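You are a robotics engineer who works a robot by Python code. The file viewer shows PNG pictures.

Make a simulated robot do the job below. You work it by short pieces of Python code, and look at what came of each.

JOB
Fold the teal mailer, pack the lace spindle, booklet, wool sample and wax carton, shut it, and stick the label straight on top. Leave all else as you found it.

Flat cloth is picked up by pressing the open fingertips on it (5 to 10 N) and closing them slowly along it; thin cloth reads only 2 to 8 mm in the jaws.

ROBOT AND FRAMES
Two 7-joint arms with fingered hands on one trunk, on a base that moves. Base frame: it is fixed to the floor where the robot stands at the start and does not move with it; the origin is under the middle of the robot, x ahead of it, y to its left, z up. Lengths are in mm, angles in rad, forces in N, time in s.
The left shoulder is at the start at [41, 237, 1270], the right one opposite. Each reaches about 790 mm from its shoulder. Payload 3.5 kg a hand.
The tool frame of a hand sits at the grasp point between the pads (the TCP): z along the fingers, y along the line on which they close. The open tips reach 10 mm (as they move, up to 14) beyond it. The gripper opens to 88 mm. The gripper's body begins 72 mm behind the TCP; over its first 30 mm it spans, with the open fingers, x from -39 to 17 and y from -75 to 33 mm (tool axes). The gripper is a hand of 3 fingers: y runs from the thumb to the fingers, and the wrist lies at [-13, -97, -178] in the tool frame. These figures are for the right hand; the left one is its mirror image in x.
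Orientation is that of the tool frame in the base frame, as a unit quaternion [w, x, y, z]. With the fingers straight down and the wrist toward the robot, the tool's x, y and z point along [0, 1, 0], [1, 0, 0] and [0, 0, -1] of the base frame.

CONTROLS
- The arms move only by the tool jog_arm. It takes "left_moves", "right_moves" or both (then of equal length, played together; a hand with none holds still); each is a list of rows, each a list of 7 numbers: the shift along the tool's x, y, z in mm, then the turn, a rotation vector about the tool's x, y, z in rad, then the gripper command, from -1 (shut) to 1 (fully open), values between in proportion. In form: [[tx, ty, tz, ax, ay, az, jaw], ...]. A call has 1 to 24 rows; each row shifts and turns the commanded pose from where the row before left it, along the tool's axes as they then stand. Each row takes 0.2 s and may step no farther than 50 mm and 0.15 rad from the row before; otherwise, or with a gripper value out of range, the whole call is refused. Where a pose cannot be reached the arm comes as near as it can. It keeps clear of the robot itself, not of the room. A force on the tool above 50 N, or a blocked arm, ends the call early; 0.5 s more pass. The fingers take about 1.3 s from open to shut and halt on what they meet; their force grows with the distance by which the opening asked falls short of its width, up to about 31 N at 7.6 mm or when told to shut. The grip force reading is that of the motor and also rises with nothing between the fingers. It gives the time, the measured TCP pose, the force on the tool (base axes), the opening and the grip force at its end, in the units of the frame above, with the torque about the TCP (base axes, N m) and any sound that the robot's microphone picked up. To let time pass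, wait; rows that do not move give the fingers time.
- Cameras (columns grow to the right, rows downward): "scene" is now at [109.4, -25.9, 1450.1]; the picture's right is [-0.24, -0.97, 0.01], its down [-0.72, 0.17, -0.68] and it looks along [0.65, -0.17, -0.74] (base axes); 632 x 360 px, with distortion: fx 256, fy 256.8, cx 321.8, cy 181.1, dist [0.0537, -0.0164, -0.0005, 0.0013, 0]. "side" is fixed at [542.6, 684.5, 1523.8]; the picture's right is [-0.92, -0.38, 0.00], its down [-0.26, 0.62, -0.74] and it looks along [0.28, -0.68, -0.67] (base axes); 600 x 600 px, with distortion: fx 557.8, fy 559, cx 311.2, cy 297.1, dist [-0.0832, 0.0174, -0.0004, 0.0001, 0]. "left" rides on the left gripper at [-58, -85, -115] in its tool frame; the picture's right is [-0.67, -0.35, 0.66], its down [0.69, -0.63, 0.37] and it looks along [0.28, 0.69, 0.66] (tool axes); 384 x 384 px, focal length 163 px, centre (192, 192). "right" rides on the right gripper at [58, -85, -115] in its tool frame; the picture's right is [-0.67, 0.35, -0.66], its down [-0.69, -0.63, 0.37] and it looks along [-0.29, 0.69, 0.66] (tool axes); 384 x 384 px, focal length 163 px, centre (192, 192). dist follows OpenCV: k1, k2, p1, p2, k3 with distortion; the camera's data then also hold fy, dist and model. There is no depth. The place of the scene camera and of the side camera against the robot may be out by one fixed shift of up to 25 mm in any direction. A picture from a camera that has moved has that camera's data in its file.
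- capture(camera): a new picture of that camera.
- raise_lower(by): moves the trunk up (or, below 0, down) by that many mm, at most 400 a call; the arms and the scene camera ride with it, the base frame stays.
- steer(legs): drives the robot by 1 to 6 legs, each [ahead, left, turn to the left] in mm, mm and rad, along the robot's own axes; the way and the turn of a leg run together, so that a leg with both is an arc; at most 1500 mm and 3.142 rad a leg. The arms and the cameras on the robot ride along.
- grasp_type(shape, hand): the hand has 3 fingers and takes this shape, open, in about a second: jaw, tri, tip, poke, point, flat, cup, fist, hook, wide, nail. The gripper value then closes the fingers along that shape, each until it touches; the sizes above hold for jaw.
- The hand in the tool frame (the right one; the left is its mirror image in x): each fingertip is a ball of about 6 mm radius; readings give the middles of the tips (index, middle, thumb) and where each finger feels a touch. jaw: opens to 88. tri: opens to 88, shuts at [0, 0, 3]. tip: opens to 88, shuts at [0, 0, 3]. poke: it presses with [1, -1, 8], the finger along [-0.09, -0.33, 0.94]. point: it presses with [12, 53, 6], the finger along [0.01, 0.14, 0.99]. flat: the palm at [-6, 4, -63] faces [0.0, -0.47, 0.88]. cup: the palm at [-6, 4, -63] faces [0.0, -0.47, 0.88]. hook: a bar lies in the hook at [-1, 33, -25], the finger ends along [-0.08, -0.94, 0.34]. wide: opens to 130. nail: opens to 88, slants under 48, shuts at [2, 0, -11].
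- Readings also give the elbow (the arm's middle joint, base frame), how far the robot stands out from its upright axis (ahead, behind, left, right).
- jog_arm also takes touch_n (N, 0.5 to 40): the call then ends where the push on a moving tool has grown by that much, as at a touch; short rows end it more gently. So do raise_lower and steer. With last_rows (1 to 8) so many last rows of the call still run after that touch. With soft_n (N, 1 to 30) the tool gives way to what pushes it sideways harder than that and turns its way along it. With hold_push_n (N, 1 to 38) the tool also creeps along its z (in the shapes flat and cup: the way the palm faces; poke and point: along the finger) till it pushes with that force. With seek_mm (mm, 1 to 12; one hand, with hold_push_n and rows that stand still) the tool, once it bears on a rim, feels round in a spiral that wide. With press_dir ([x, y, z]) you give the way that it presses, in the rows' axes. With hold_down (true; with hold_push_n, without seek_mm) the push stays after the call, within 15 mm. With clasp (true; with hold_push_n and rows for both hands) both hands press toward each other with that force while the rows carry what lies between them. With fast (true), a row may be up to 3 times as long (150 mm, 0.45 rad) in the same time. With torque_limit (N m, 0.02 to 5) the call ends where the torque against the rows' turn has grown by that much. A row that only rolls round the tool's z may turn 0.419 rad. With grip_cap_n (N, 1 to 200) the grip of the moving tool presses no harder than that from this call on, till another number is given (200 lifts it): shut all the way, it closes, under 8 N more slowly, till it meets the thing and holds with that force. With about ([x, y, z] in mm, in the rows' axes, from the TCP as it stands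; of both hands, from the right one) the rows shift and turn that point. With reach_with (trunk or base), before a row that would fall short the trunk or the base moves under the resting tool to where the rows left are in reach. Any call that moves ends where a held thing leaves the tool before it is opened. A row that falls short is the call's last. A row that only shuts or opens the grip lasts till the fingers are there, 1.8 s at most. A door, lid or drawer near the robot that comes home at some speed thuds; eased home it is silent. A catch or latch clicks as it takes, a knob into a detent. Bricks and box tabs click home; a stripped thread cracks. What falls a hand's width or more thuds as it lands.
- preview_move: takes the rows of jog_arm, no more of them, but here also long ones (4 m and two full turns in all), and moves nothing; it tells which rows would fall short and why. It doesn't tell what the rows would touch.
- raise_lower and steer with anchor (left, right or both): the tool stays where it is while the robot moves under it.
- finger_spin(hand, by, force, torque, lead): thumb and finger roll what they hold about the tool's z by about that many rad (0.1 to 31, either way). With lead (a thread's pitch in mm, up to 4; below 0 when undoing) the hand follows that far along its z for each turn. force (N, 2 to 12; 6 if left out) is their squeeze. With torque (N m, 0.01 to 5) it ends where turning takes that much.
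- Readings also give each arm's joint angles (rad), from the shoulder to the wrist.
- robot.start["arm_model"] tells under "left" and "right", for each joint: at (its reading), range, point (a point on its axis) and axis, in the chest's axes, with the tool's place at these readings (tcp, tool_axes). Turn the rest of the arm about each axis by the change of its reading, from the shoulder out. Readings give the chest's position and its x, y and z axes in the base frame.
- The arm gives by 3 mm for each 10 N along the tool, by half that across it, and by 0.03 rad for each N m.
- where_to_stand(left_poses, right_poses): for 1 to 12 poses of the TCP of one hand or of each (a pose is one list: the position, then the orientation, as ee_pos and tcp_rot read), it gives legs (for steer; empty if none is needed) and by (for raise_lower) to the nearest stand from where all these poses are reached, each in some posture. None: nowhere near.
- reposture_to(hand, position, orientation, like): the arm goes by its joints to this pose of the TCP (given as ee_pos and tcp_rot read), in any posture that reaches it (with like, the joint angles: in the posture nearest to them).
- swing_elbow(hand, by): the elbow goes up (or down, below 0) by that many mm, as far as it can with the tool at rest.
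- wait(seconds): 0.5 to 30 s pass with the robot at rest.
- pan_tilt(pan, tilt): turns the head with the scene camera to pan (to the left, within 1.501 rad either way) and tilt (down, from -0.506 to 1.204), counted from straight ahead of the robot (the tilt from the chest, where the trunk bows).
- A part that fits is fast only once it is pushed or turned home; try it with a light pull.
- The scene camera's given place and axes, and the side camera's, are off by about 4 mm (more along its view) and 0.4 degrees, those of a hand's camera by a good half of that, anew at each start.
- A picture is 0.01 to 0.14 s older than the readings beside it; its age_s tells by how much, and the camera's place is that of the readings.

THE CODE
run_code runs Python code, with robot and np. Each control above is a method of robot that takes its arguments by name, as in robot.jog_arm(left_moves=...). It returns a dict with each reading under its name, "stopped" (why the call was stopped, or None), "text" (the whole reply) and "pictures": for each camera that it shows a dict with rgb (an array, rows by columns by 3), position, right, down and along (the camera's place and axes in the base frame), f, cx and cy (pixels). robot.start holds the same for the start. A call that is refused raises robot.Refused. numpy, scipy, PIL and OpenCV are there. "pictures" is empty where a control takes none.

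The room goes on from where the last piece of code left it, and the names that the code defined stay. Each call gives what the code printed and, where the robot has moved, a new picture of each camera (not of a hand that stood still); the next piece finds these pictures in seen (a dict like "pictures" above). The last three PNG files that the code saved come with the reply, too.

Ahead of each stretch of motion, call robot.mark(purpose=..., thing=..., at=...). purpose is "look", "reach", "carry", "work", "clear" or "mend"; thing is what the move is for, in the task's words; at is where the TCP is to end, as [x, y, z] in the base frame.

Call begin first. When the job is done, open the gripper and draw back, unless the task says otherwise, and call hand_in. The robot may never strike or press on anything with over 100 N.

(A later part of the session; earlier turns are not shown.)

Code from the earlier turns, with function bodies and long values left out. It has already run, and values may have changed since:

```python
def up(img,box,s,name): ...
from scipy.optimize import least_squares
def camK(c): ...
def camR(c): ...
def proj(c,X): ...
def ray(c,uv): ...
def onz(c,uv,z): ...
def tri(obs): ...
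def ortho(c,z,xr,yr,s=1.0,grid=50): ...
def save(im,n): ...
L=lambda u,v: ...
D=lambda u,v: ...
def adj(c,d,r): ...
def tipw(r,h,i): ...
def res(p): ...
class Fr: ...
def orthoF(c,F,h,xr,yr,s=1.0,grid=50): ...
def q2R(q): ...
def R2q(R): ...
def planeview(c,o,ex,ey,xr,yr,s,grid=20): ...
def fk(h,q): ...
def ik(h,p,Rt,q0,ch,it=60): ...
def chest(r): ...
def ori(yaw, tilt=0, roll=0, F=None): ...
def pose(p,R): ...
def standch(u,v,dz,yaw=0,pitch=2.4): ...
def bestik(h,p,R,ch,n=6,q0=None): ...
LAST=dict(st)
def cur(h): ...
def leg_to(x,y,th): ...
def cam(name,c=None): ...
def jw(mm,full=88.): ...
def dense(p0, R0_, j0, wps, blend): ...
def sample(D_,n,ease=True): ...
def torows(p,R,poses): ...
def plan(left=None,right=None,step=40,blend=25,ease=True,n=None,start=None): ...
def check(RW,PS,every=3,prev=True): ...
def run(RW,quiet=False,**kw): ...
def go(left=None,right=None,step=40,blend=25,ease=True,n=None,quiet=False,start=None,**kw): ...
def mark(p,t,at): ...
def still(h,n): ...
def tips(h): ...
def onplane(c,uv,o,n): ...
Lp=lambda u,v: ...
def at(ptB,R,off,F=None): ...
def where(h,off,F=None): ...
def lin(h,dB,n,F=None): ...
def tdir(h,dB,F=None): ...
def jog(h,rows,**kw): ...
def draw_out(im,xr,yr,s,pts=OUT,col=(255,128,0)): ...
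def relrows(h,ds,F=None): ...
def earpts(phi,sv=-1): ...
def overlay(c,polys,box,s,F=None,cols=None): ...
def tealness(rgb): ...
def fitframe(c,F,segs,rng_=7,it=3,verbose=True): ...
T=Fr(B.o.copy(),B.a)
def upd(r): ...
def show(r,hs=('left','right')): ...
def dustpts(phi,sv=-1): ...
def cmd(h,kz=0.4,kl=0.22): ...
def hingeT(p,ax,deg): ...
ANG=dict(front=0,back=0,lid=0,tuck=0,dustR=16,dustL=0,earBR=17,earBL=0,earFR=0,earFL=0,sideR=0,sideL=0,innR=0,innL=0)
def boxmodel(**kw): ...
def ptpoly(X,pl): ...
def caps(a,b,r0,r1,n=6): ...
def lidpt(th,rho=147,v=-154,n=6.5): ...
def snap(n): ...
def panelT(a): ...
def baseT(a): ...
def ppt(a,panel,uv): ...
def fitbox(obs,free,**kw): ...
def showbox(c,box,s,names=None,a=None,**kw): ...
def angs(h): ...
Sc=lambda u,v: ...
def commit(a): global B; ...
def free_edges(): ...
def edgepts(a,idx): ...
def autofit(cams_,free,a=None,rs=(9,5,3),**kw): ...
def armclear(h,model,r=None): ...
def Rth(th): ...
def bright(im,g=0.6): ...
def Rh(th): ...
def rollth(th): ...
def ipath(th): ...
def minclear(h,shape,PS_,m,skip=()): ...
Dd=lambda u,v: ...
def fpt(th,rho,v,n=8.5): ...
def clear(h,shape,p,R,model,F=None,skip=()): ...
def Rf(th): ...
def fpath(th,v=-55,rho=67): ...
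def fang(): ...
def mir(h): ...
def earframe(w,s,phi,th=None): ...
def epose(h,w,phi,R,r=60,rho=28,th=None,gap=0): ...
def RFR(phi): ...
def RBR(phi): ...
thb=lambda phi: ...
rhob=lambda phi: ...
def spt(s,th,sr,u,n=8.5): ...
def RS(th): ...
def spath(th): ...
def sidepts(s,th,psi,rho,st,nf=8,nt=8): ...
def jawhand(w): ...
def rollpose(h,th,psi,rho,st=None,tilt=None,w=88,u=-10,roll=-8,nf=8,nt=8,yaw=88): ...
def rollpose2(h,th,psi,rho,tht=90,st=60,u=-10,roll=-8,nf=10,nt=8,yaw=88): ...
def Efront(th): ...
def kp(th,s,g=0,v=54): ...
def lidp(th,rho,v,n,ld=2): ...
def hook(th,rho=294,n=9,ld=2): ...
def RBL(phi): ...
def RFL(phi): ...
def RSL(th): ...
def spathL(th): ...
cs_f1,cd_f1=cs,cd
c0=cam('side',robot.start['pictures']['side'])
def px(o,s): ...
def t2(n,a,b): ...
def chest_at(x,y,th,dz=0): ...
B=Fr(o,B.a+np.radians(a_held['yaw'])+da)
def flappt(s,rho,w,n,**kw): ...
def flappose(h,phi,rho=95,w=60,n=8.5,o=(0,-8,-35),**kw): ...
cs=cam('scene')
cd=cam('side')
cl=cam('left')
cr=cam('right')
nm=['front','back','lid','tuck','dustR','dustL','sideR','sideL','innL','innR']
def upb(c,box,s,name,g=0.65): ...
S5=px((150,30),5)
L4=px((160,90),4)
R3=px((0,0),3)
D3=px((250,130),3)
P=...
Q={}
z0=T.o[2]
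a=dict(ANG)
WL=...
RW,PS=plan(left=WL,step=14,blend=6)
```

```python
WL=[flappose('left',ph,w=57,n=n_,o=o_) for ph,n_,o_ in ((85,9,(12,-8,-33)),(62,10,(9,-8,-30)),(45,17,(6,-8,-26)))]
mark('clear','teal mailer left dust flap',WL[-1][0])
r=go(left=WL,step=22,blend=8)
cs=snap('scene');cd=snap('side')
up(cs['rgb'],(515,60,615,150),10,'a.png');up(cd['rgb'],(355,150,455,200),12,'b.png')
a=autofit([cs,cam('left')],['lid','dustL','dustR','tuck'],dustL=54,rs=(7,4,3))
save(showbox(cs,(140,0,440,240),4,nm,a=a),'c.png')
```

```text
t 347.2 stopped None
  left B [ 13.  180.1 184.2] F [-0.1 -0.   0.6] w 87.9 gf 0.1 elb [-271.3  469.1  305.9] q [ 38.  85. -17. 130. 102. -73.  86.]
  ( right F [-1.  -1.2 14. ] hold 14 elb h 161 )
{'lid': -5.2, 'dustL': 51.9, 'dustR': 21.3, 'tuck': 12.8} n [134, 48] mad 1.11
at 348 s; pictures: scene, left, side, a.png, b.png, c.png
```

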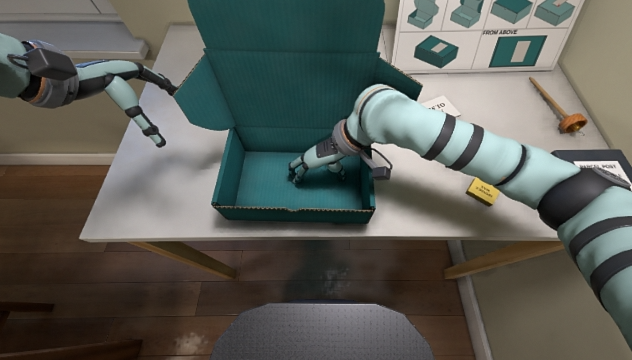

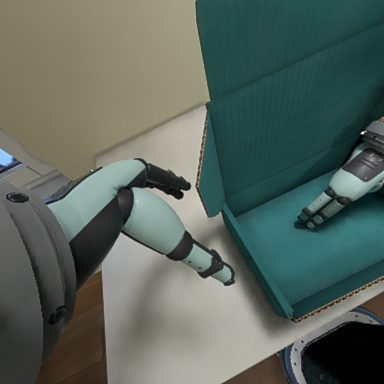

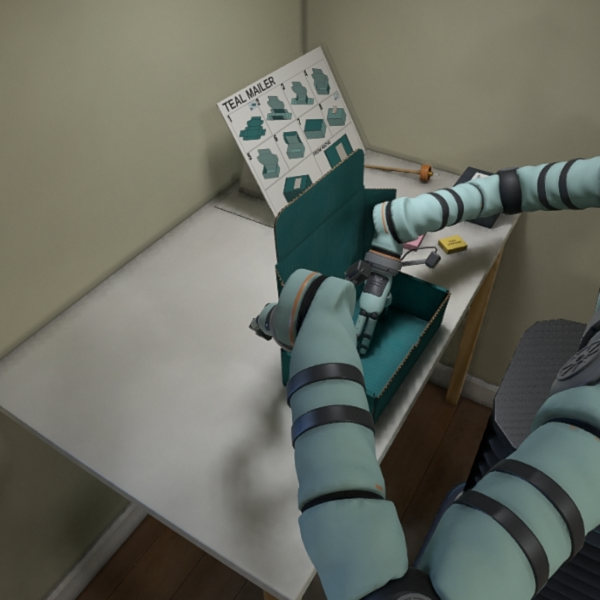

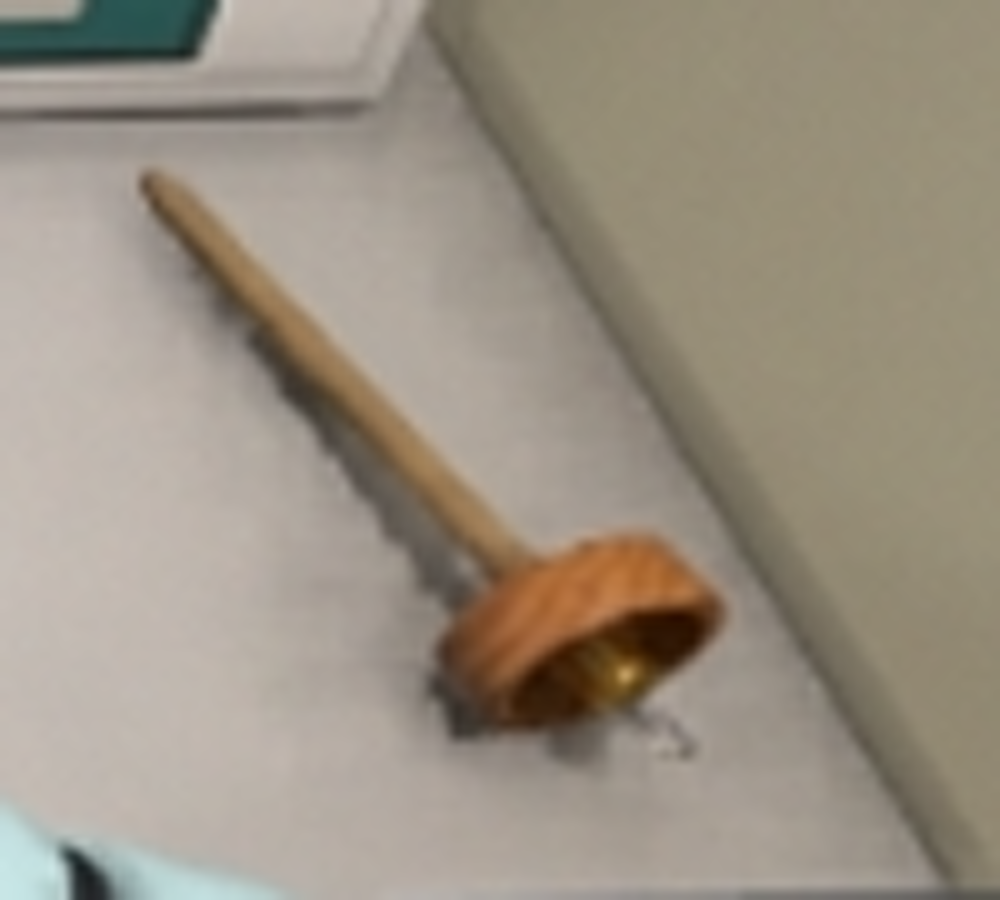

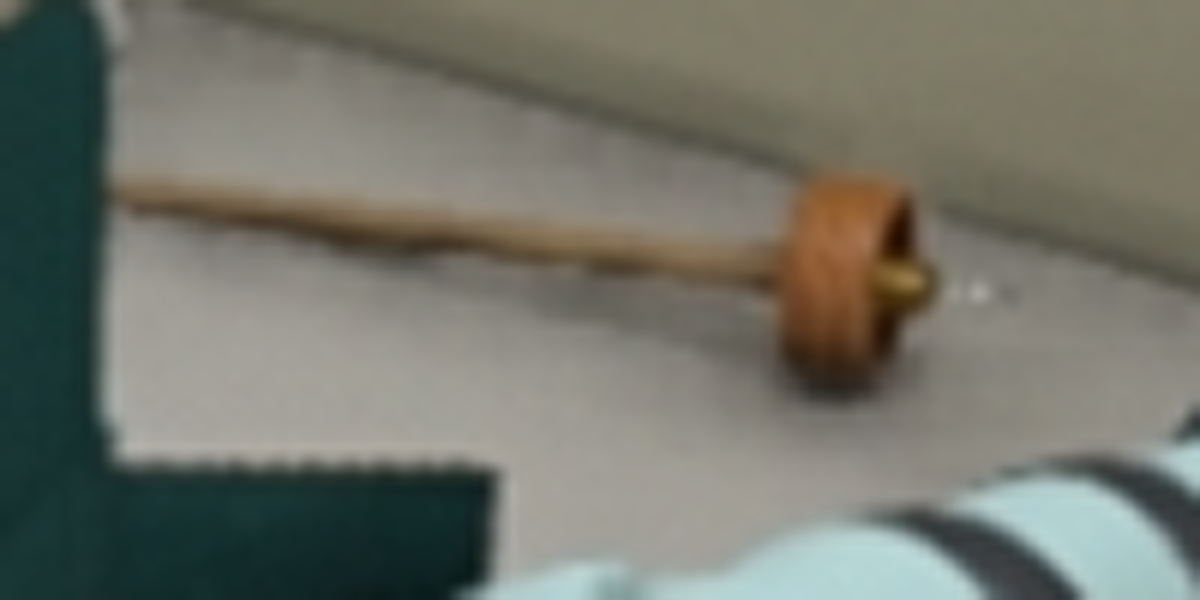

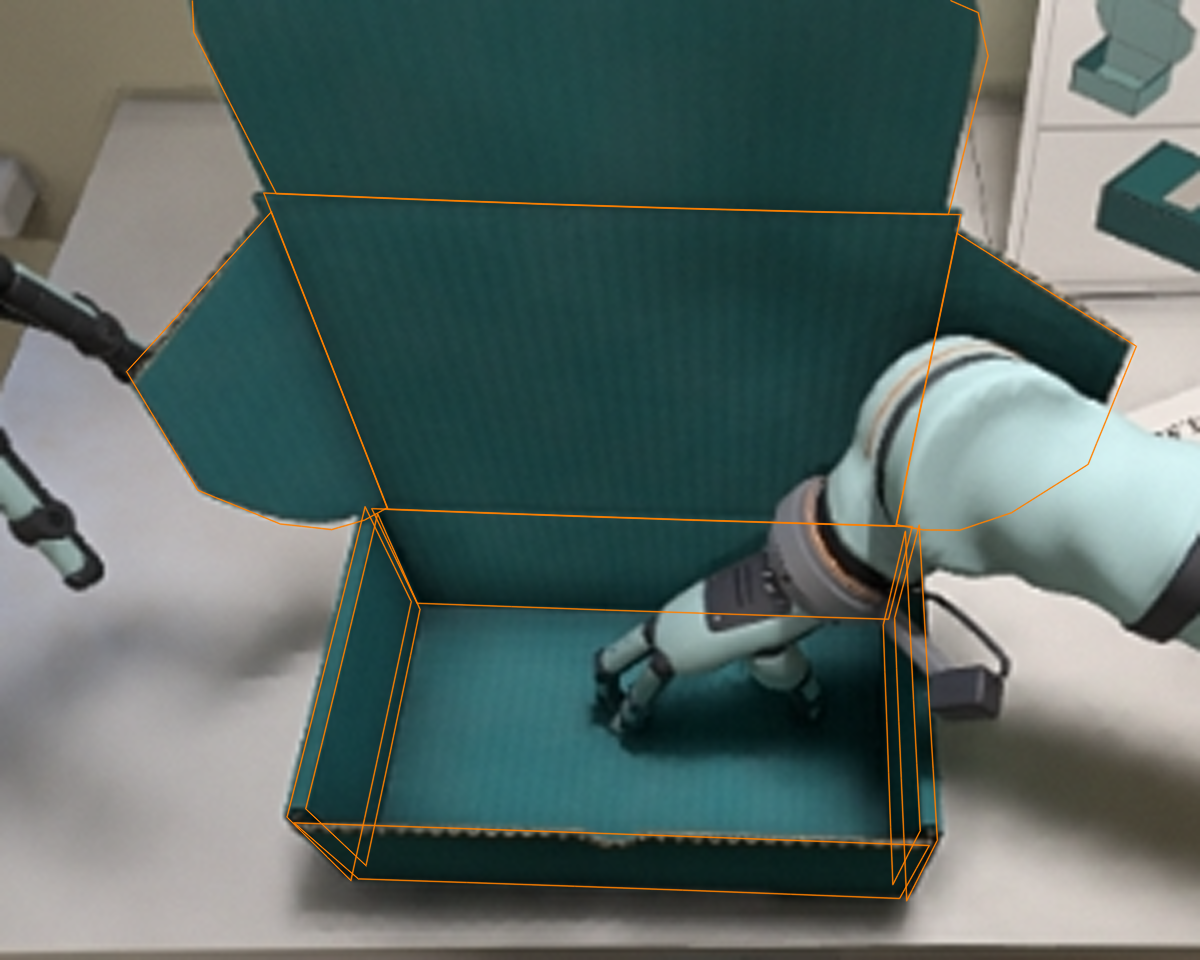

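```python
ANG.update(dustL=56)
S10=px((515,60),10);D12=px((355,150),12)
def t3(n,obs):
    X,e=tri(obs);print(n,T.l(X),np.round(e,1));return T.l(X)
ps=px((430,30),6);pd=px((325,140),6)
t3('tip',[(cs,S10(150,178)),(cs_f1,ps(742,132)),(c0,pd(226,155))])
print('tip on plane',[T.l(onz(c,q,z0+1)[0]) for c,q in ((cs,S10(150,178)),(cs_f1,ps(742,132)),(c0,pd(226,155)))])
t3('rim centre',[(cs,S10(608,662)),(cs_f1,ps(1068,376)),(cd,D12(888,285))])
t3('hub',[(cs,S10(625,690)),(cs_f1,ps(1083,386)),(cd,D12(925,287))])
t3('hook',[(cs,S10(688,748)),(cs_f1,ps(1124,416)),(cd,D12(1005,294))])
def spmodel(tip,rc,Rw=24,L=20):
    tip=np.array(tip,float);rc=np.array(rc,float);ax=(tip-rc)/np.linalg.norm(tip-rc);e1=np.cross(ax,[0,0,1]);e1/=np.linalg.norm(e1);e2=np.cross(e1,ax)
    t=np.linspace(0,2*np.pi,25);cir=lambda c,r:c+r*(np.outer(np.cos(t),e1)+np.outer(np.sin(t),e2))
    return [np.array([tip,rc-ax*30]),cir(rc,Rw),cir(rc+ax*L,Rw)]
sm=spmodel([238,-641,1],[60,-660,24])
save(overlay(cs,sm,(515,60,615,150),10,F=T),'a.png');save(overlay(cd,sm,(355,150,455,200),12,F=T),'b.png')
ch=chest(LAST);q0=np.array(LAST['right_joint angles'])
for pT,o in (([106,-655,18],(-84,0,0)),([106,-655,90],(-84,0,0)),([106,-655,18],(-84,0,-15)),([106,-655,18],(-84,10,-20)),([-20,-90,18],(0,5,0)),([-20,-90,130],(0,5,0)),([-20,-90,18],(0,5,15))):
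    q=q0
    for f in np.linspace(0,1,15):
        pp=cur('right')[0]*(1-f)+T.w(pT)*f+[0,0,120*np.sin(np.pi*f)];oo=np.array([90,0,0])*(1-f)+np.array(o)*f
        q,ep,er,pts=ik('right',pp,ori(*oo,F=T),q,ch)
    print(pT,o,'err %.0f %.2f'%(ep,er),np.round(q*57.3),'elb',T.l(pts[3]),'wr',T.l(pts[5]),'sh',T.l(pts[1]))
```

```text
tip [ 242.2 -648.1   -1.1] [0.7 1.4 2.1]
tip on plane [array([ 240.6, -646.7,    1. ]), array([ 241.7, -647.1,    1. ]), array([ 238.5, -640.8,    1. ])]
rim centre [  66.4 -671.1   17.8] [1.  2.  2.8]
hub [  57.2 -668.2   21. ] [0.2 2.3 2.4]
hook [  42.  -676.    19.8] [0.1 2.2 2.2]
[106, -655, 18] (-84, 0, 0) err 0 0.00 [ 62.  58. -49.  50.  69. -97. 121.] elb [-199.5 -539.7  242.3] wr [  83.4 -560.   195.8] sh [-411.  -337.5  319. ]
[106, -655, 90] (-84, 0, 0) err 0 0.00 [  68.   65.  -53.   57.   79. -106.  124.] elb [-203.5 -555.   282.9] wr [  83.4 -560.   267.8] sh [-409.8 -336.9  320.7]
[106, -655, 18] (-84, 0, -15) err 5 0.01 [ 75.  43. -55.  17.  67. -97. 102.] elb [-129.  -433.6  260.5] wr [ 124.1 -552.9  195.3] sh [-408.3 -335.9  323.7]
[106, -655, 18] (-84, 10, -20) err 5 0.01 [ 78.  35. -59.   6.  57. -92.  99.] elb [-137.3 -444.6  244.3] wr [ 129.8 -523.4  173.6] sh [-408.8 -336.3  322.6]
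[-20, -90, 18] (0, 5, 0) err 0 0.00 [  66.   26.  -69.  109.   58. -117.  126.] elb [-151.6 -388.9  171.8] wr [-132.1 -102.6  186.7] sh [-410.2 -337.1  320.2]
[-20, -90, 130] (0, 5, 0) err 0 0.00 [  91.   33.  -74.  116.   84. -118.  138.] elb [-110.4 -389.1  304.8] wr [-132.1 -102.6  298.7] sh [-407.2 -334.7  327.6]
[-20, -90, 18] (0, 5, 15) err 0 0.00 [  57.   30.  -62.  114.   46. -100.  120.] elb [-182.4 -426.5  142. ] wr [-132.1 -145.9  177.7] sh [-412.2 -338.   317.7]
at 348 s; pictures: a.png, b.png
```

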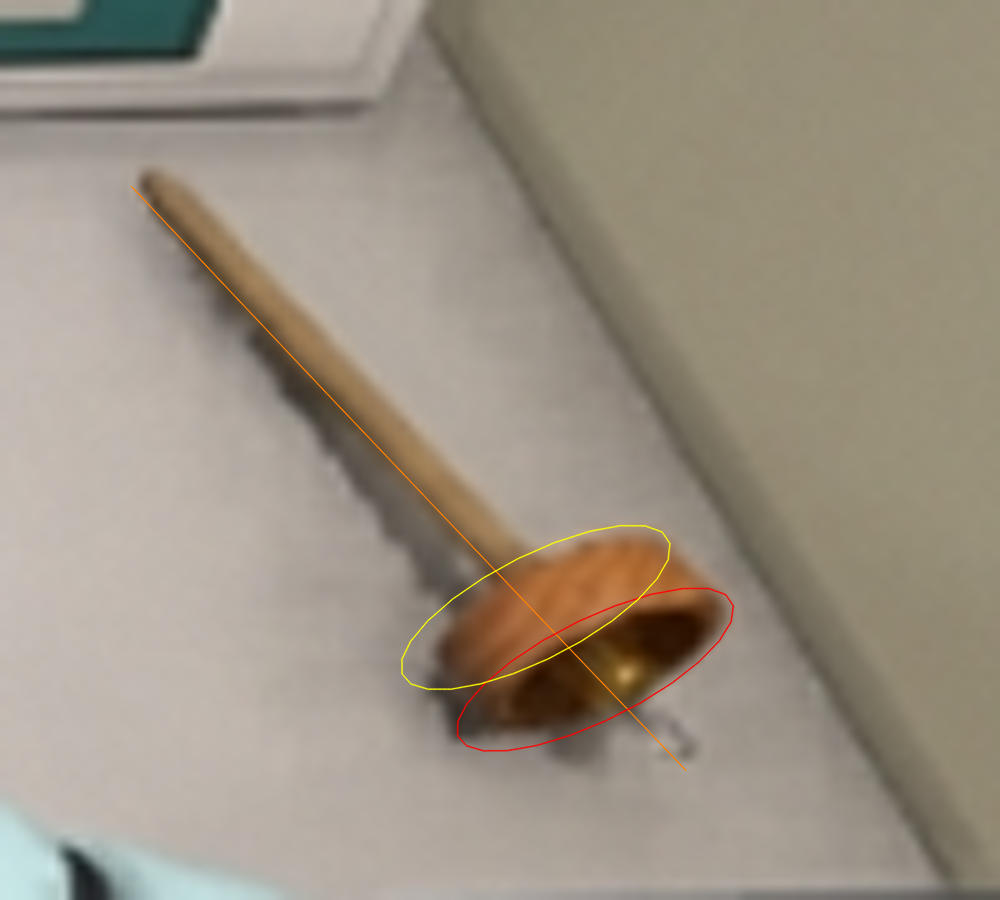

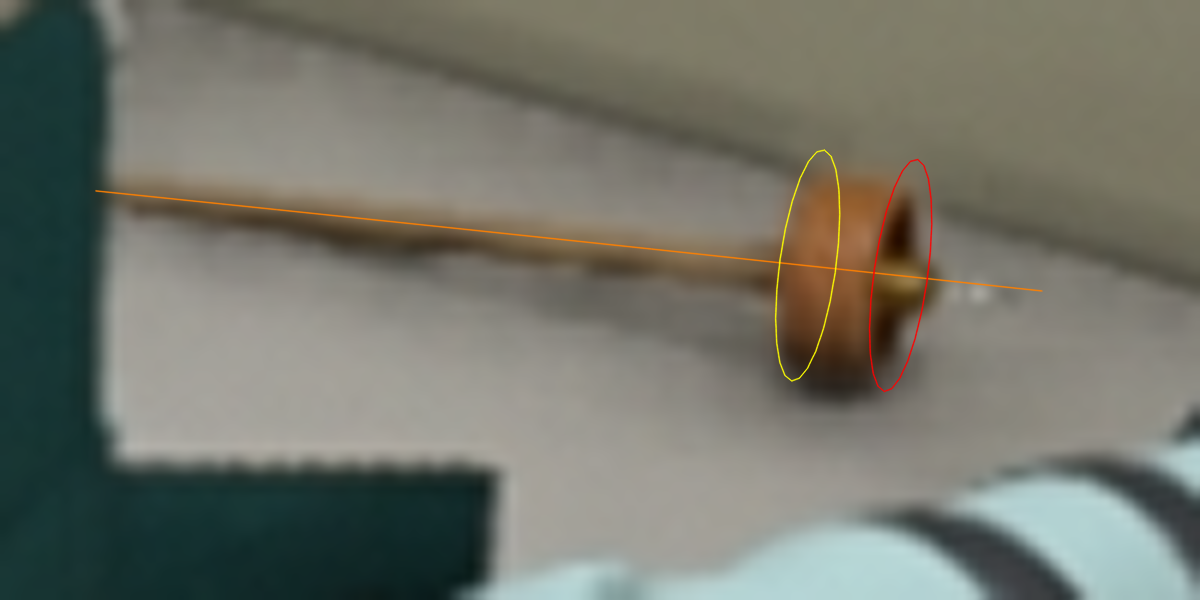

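```python
WR=[(B.w([2,-42,114]),ori(84,0,2),jw(60)),(B.w([-22,-200,124]),ori(32,0,0),jw(45)),(T.w([40,-480,116]),ori(-38,0,0,F=T),jw(38)),(T.w([105,-660,80]),ori(-84,0,0,F=T),jw(38))]
RW,PS=plan(right=WR,step=45,blend=40,start={'right':cmd('right')})
print(len(RW['right']));check(RW,PS,every=3)
m=boxmodel()
for i,(p,R,j) in enumerate(PS['right'][:16]):
    print(i,B.l(p),clear('right',jawhand(44*(j+1)),p,R,m))
```

```text
26
right 2 tcp [  2.3 -45.8 102.7] err 0 q [ 68.  42. -52. 112. 101. -79.  18.] elb [ -71.1 -413.6  218.6] wr [   9.7 -144.7  279.8]
right 5 tcp [  -8.1 -108.5  118.2] err 0 q [ 64.  55. -50. 128.  90. -80.  45.] elb [-100.8 -476.4  242. ] wr [ -38.7 -201.2  296.2]
right 8 tcp [ -18.5 -177.   122.5] err 0 q [ 59.  68. -47. 140.  82. -84.  71.] elb [-143.8 -528.1  268. ] wr [ -84.3 -248.9  300.5]
right 11 tcp [  10.7 -248.5  122.2] err 0 q [ 48.  73. -35. 140.  81. -93.  86.] elb [-183.  -553.8  261.6] wr [ -78.2 -289.   300.1]
right 14 tcp [  60.  -321.6  119.5] err 0 q [ 46.  77. -34. 130.  79. -97.  99.] elb [-196.  -563.7  276.5] wr [ -37.7 -324.9  297.4]
right 17 tcp [ 109.3 -394.6  116.9] err 0 q [  49.   77.  -36.  116.   80. -104.  110.] elb [-188.2 -559.9  279. ] wr [  17.8 -360.2  294.7]
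right 20 tcp [ 149.5 -476.9  104.1] err 0 q [  52.   74.  -39.   98.   80. -109.  120.] elb [-172.7 -549.7  272.5] wr [  78.2 -410.   281.9]
right 23 tcp [ 185.3 -563.6   86.5] err 0 q [  59.   66.  -41.   71.   76. -110.  123.] elb [-138.2 -521.9  261.7] wr [ 145.1 -474.5  264.3]
right 25 tcp [ 198.4 -595.4   80. ] err 0 q [  63.   61.  -42.   55.   72. -108.  121.] elb [-115.8 -500.6  261.3] wr [ 171.5 -501.4  257.8]
every row is in reach
right fingertips at the last pose, as now bent (base frame): [[796.0, -636.0, 868.0], [782.0, -637.0, 868.0], [795.0, -538.0, 871.0]]
0 [  9.5 -39.4  24.1] {'palm': '38 lid', 'wrist': '0 dustR', 'cam': '36 sideR', 'index': '16 base', 'middle': '15 base', 'thumb': '14 base'}
1 [  5.9 -40.6  67.2] {'palm': '46 lid', 'wrist': '13 dustR', 'cam': '81 innR', 'index': '59 base', 'middle': '54 lid', 'thumb': '40 innR'}
2 [  2.3 -45.8 102.7] {'palm': '54 lid', 'wrist': '34 dustR', 'cam': '102 dustR', 'index': '74 lid', 'middle': '56 lid', 'thumb': '44 innR'}
3 [ -1.2 -62.9 115.3] {'palm': '62 lid', 'wrist': '44 dustR', 'cam': '109 dustR', 'index': '74 lid', 'middle': '56 lid', 'thumb': '38 innR'}
4 [ -4.6 -85.7 116.8] {'palm': '64 dustR', 'wrist': '48 dustR', 'cam': '114 dustR', 'index': '73 lid', 'middle': '55 lid', 'thumb': '27 innR'}
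5 [  -8.1 -108.5  118.2] {'palm': '63 dustR', 'wrist': '51 dustR', 'cam': '120 dustR', 'index': '55 innR', 'middle': '50 innR', 'thumb': '26 sideR'}
6 [ -11.6 -131.3  119.7] {'palm': '63 dustR', 'wrist': '57 dustR', 'cam': '127 dustR', 'index': '37 innR', 'middle': '32 innR', 'thumb': '33 sideR'}
7 [ -15.  -154.2  121.1] {'palm': '57 dustR', 'wrist': '68 dustR', 'cam': '135 dustR', 'index': '29 innR', 'middle': '28 sideR', 'thumb': '46 sideR'}
8 [ -18.5 -177.   122.5] {'palm': '49 dustR', 'wrist': '81 dustR', 'cam': '144 dustR', 'index': '34 sideR', 'middle': '38 dustR', 'thumb': '62 sideR'}
9 [ -17.6 -200.1  123.5] {'palm': '42 dustR', 'wrist': '91 dustR', 'cam': '148 dustR', 'index': '41 dustR', 'middle': '26 dustR', 'thumb': '79 sideR'}
10 [  -5.7 -224.1  123.1] {'palm': '37 dustR', 'wrist': '92 dustR', 'cam': '141 dustR', 'index': '23 dustR', 'middle': '24 dustR', 'thumb': '82 dustR'}
11 [  10.7 -248.5  122.2] {'palm': '43 dustR', 'wrist': '92 dustR', 'cam': '130 dustR', 'index': '29 dustR', 'middle': '45 dustR', 'thumb': '80 dustR'}
12 [  27.1 -272.8  121.3] {'palm': '63 dustR', 'wrist': '95 dustR', 'cam': '118 dustR', 'index': '56 dustR', 'middle': '75 dustR', 'thumb': '85 dustR'}
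13 [  43.6 -297.2  120.4] {'palm': '89 dustR', 'wrist': '100 dustR', 'cam': '100 dustR', 'index': '84 dustR', 'middle': '106 dustR', 'thumb': '95 dustR'}
14 [  60.  -321.6  119.5] {'palm': '112 dustR', 'wrist': '108 dustR', 'cam': '84 dustR', 'index': '113 table', 'middle': '112 table', 'thumb': '110 dustR'}
15 [  76.4 -345.9  118.7] {'palm': '129 dustR', 'wrist': '119 dustR', 'cam': '73 dustR', 'index': '112 table', 'middle': '111 table', 'thumb': '112 table'}
at 350 s; pictures: scene, side
```

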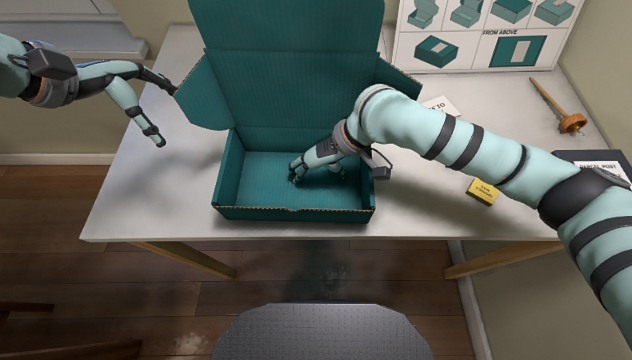

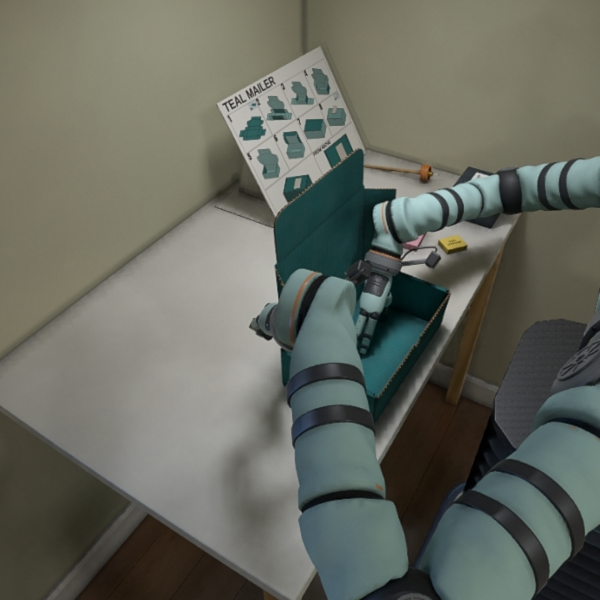

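```python
WR=[(B.w([-6,-38,108]),ori(78,0,2),jw(60)),(B.w([-16,-200,114]),ori(30,0,0),jw(45)),(T.w([40,-480,110]),ori(-38,0,0,F=T),jw(38)),(T.w([105,-660,75]),ori(-84,0,0,F=T),jw(38))]
RW,PS=plan(right=WR,step=48,blend=40,start={'right':cmd('right')})
print(len(RW['right']),minclear('right',jawhand(55),PS['right'][1:],m))
mark('reach','lace spindle',WR[-1][0])
r=run(RW)
cr=cam('right');upb(cr,(0,0,384,384),3,'a.png',0.9)
print(T.l(cur('right')[0]),LAST['right_fingertips'])
```

```text
23 {'palm': '33 dustR', 'wrist': '28 dustR', 'cam': '68 dustR', 'index': '20 innR', 'middle': '16 dustR', 'thumb': '18 innR'}
t 355.4 stopped None
  ( left F [-0.4 -0.9 -0.2] hold None elb h 306 )
  right B [ 198.9 -595.1   67.8] F [-0.  -0.8  0.5] w 38.3 gf 0.0 elb [-118.2 -505.5  269.8] q [  65.   63.  -49.   57.   76. -105.  123.]
[ 105.5 -659.8   67.8] [[5.0, 26.0, 3.1], [-9.5, 24.6, 2.9], [0.0, -26.3, 3.8]]
at 355 s; pictures: scene, right, side, a.png
```

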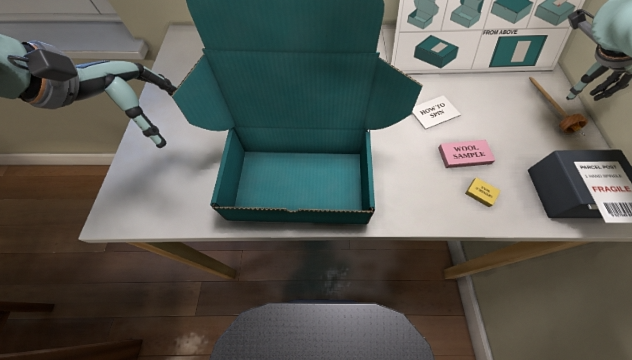

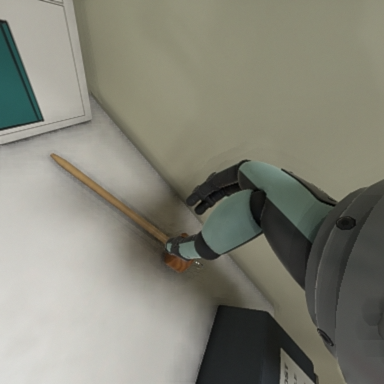

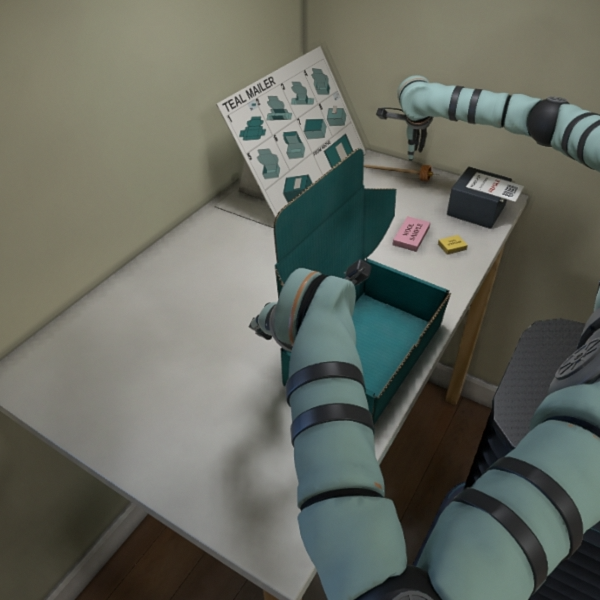

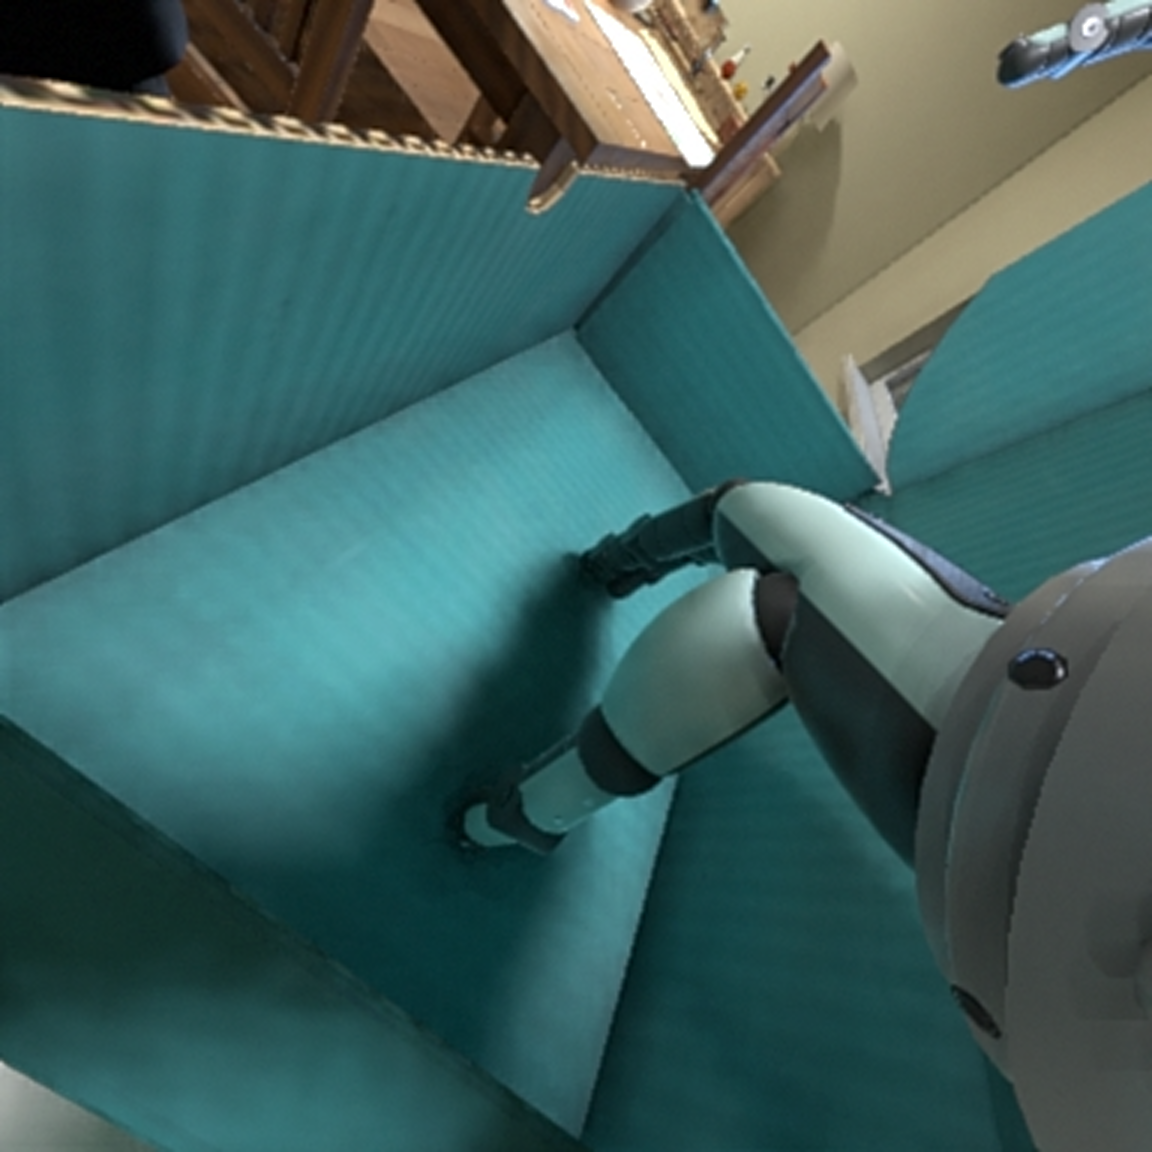

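```python
cs=snap('scene');cd=snap('side');cr=snap('right');cs_i,cd_i,cr_i=cs,cd,cr
upb(cr,(30,120,240,290),6,'a.png',0.8);upb(cs,(395,80,525,220),8,'b.png',1.0);upb(cd,(380,155,535,265),8,'c.png',1.0)
```

```text
at 355 s; pictures: a.png, b.png, c.png
```

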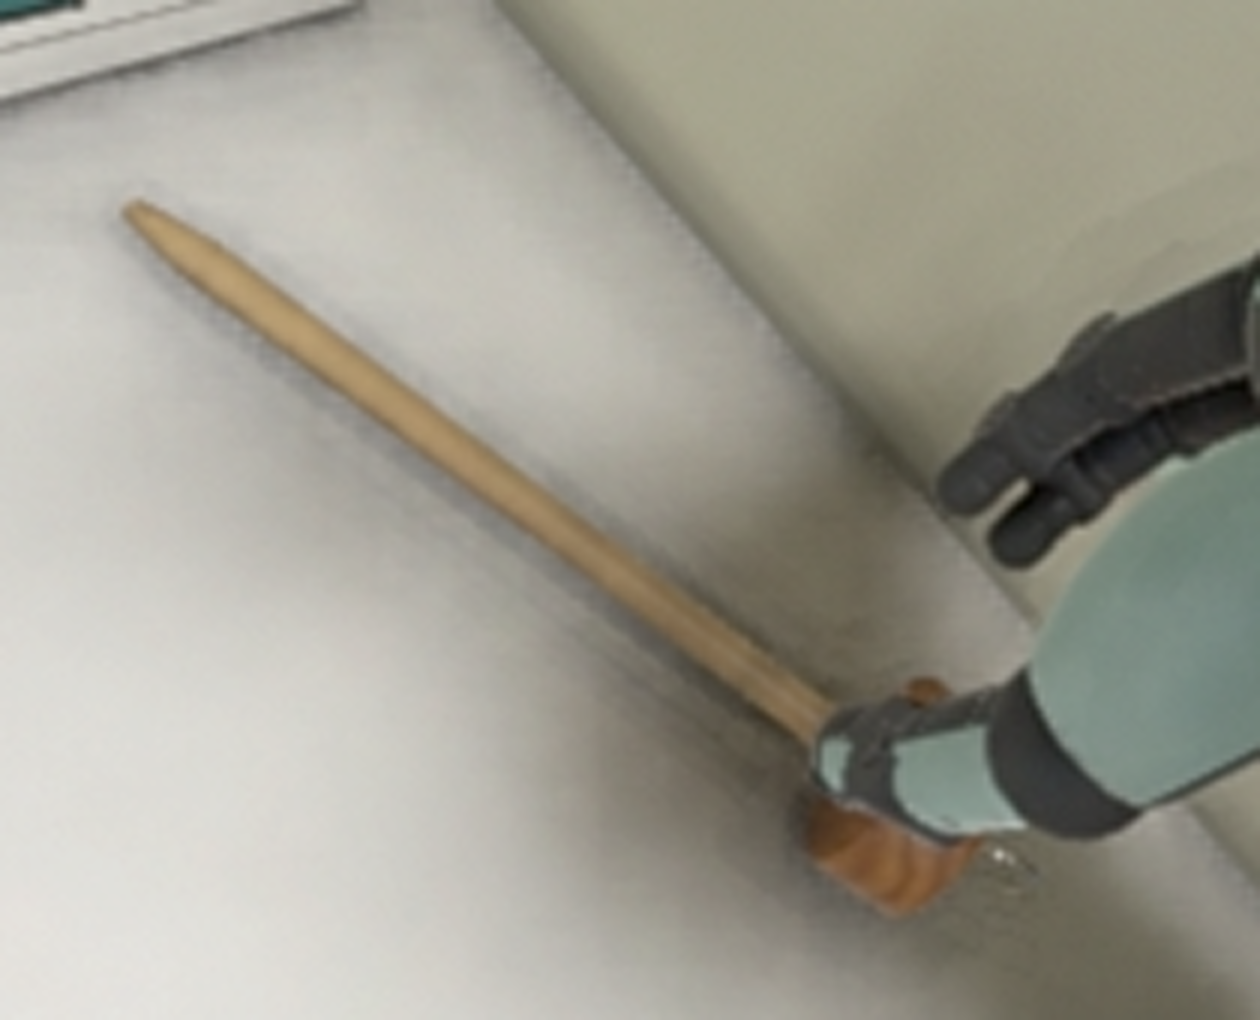

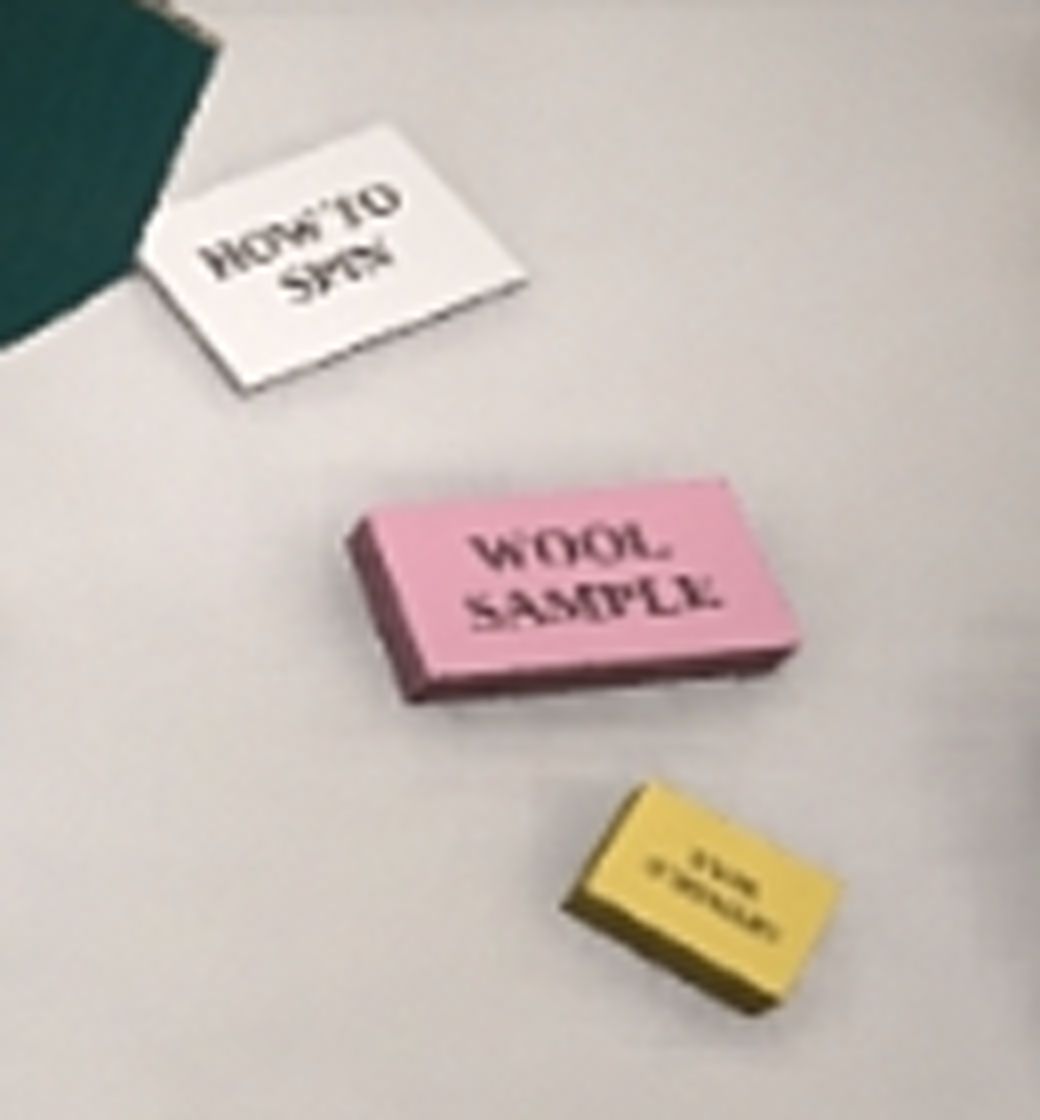

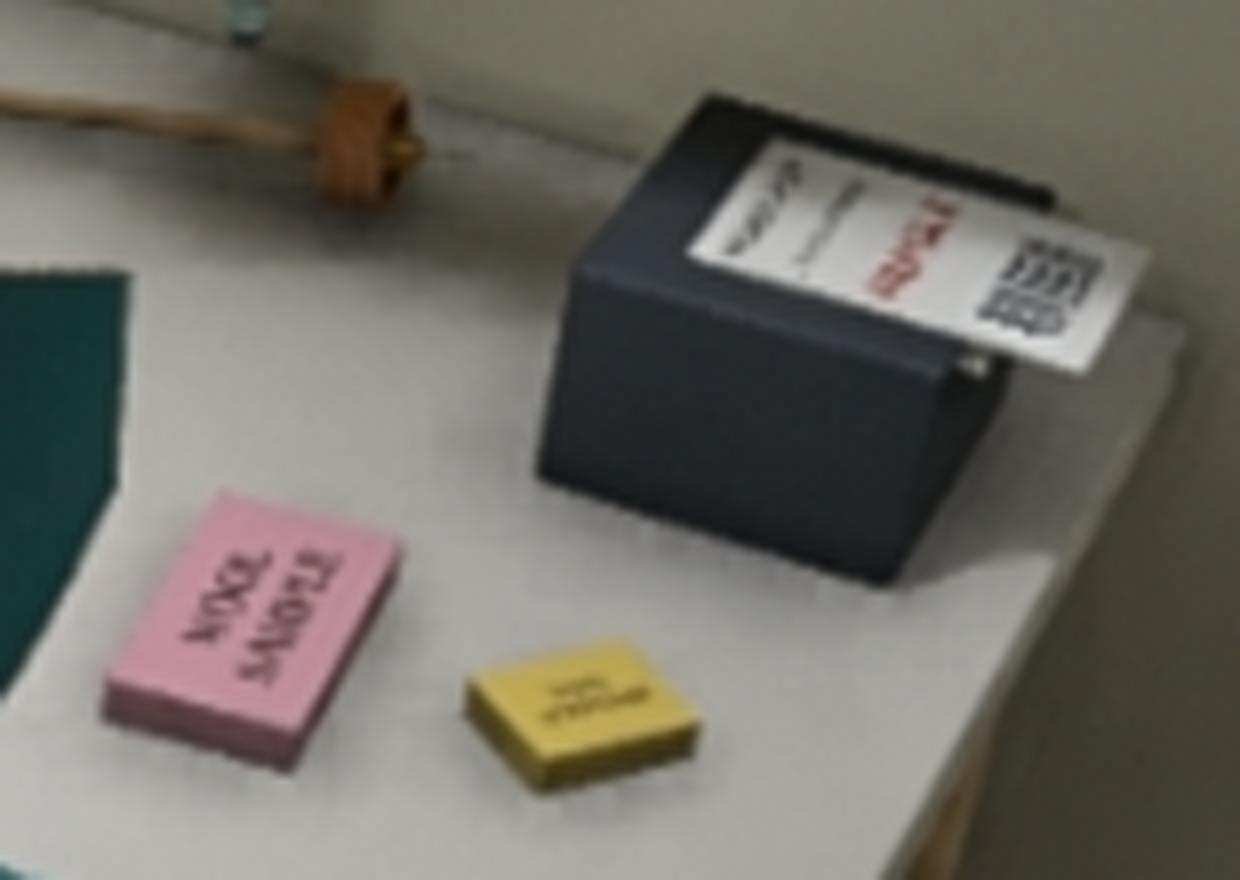

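```python
R6=px((30,120),6);S8=px((395,80),8);D8=px((380,155),8)
print('tip',T.l(onz(cr,R6(131,208),z0+0.5)[0]));tipS=t3('tip',[(cr,R6(131,208)),(cs,S10(150,178)),(c0,pd(226,155))])
t3('hook',[(cr,R6(1032,872)),(cs,S10(688,748)),(c0,pd(680,207))])
for h_ in (14,17,20): print('shaft end',h_,T.l(onz(cr,R6(822,722),z0+h_)[0]),'hook',T.l(onz(cr,R6(1000,858),z0+h_+5)[0]))
# camera check on own fingertips
p,R=cur('right');print((proj(cr,p+np.array(LAST['right_fingertips'])@R.T)-[30,120]+.5)*6)
sm=spmodel([241,-646,0.5],[63,-666,20.5],22,18)
save(overlay(cr,sm,(30,120,240,290),6,F=T),'a.png');save(overlay(cs,sm,(515,60,615,150),10,F=T),'b.png');save(overlay(cd,sm,(355,150,455,200),12,F=T),'c.png')
def cub(x):
    u,v,ang,a_,b_,t=x;c,s=np.cos(np.radians(ang)),np.sin(np.radians(ang))
    return lambda i,j,k:np.array([u+i*a_/2*c-j*b_/2*s,v+i*a_/2*s+j*b_/2*c,-2+k*t])
def fitcub(obs,x0):
    f=lambda x:np.concatenate([proj(c,T.w(cub(x)(*ijk)))[0]-q for c,ijk,q in obs])
    s=least_squares(f,x0,loss='soft_l1');print(np.round(s.x,1),np.round(np.linalg.norm(f(s.x).reshape(-1,2),axis=1),1));return s.x
def cubpolys(x):
    g=cub(x);o=[(1,1),(1,-1),(-1,-1),(-1,1),(1,1)]
    return [np.array([g(i,j,k) for i,j in o]) for k in (0,1)]
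ob_wool=[(cs,(1,1,1),S8(368,513)),(cs,(1,-1,1),S8(722,477)),(cs,(-1,-1,1),S8(803,642)),(cs,(-1,1,1),S8(428,674)),(cs,(-1,1,0),S8(405,704)),(cs,(1,1,0),S8(344,541)),(cs,(-1,-1,0),S8(773,673)),
(cd,(1,-1,1),D8(222,490)),(cd,(-1,-1,1),D8(404,540)),(cd,(-1,1,1),D8(297,730)),(cd,(1,1,1),D8(104,678)),(cd,(1,1,0),D8(101,719)),(cd,(-1,1,0),D8(291,772))]
WOOL=fitcub(ob_wool,[3,-420,3,55,100,17])
ob_wax=[(cs,(1,1,1),S8(652,778)),(cs,(1,-1,1),S8(845,884)),(cs,(-1,-1,1),S8(781,998)),(cs,(-1,1,1),S8(583,884)),(cs,(-1,1,0),S8(559,908)),(cs,(-1,-1,0),S8(753,1017)),
(cd,(1,1,1),D8(468,678)),(cd,(1,-1,1),D8(627,637)),(cd,(-1,-1,1),D8(702,719)),(cd,(-1,1,1),D8(541,759)),(cd,(-1,1,0),D8(537,795)),(cd,(-1,-1,0),D8(696,755))]
WAX=fitcub(ob_wax,[-88,-425,-37,38,52,15])
ob_bk=[(cs,(1,-1,1),S8(388,121)),(cs,(-1,-1,1),S8(530,280)),(cs,(-1,1,1),S8(246,388)),(cs,(-1,1,0),S8(242,397)),(cs_f1,(1,1,1),ps(108,354)),(cs_f1,(1,-1,1),ps(285,266)),(cs_f1,(-1,-1,1),ps(410,362)),(cs_f1,(-1,1,1),ps(229,457)),
(c0,(1,-1,1),pd(88,440)),(c0,(-1,-1,1),pd(264,451)),(c0,(-1,1,1),pd(257,601)),(c0,(1,1,1),pd(67,590)),(c0,(-1,1,0),pd(256,611)),(c0,(1,1,0),pd(66,600))]
BOOK=fitcub(ob_bk,[130,-380,25,69,104,5])
```

```text
tip [ 235.  -645.3    0.5]
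tip [ 238.2 -644.7    0.2] [3.  2.  2.1]
hook [  38.5 -667.4   24.9] [1.8 1.1 2.9]
shaft end 14 [  89.7 -664.    14. ] hook [  41.1 -669.4   19. ]
shaft end 17 [  90.8 -662.3   17. ] hook [  43.2 -667.5   22. ]
shaft end 20 [  92.  -660.7   20. ] hook [  45.2 -665.7   25. ]
[[ 957.   492. ]
 [1009.6  551.1]
 [ 843.6  768.1]]
[   5.8 -422.2    5.4   53.9  100.3   14.3] [0.3 0.6 0.4 0.7 0.3 0.3 0.3 0.4 0.7 0.3 0.2 0.3 0.4]
[ -86.3 -432.3  -38.6   39.6   50.    12.3] [0.4 0.5 0.5 0.5 0.1 0.4 0.6 0.4 0.2 0.3 0.4 0.3]
[ 131.  -381.2   24.4   68.9   99.7    5.3] [0.3 0.6 0.3 0.5 0.5 0.2 0.6 0.7 0.7 0.5 0.4 0.4 0.5 0.1]
at 355 s; pictures: a.png, b.png, c.png
```

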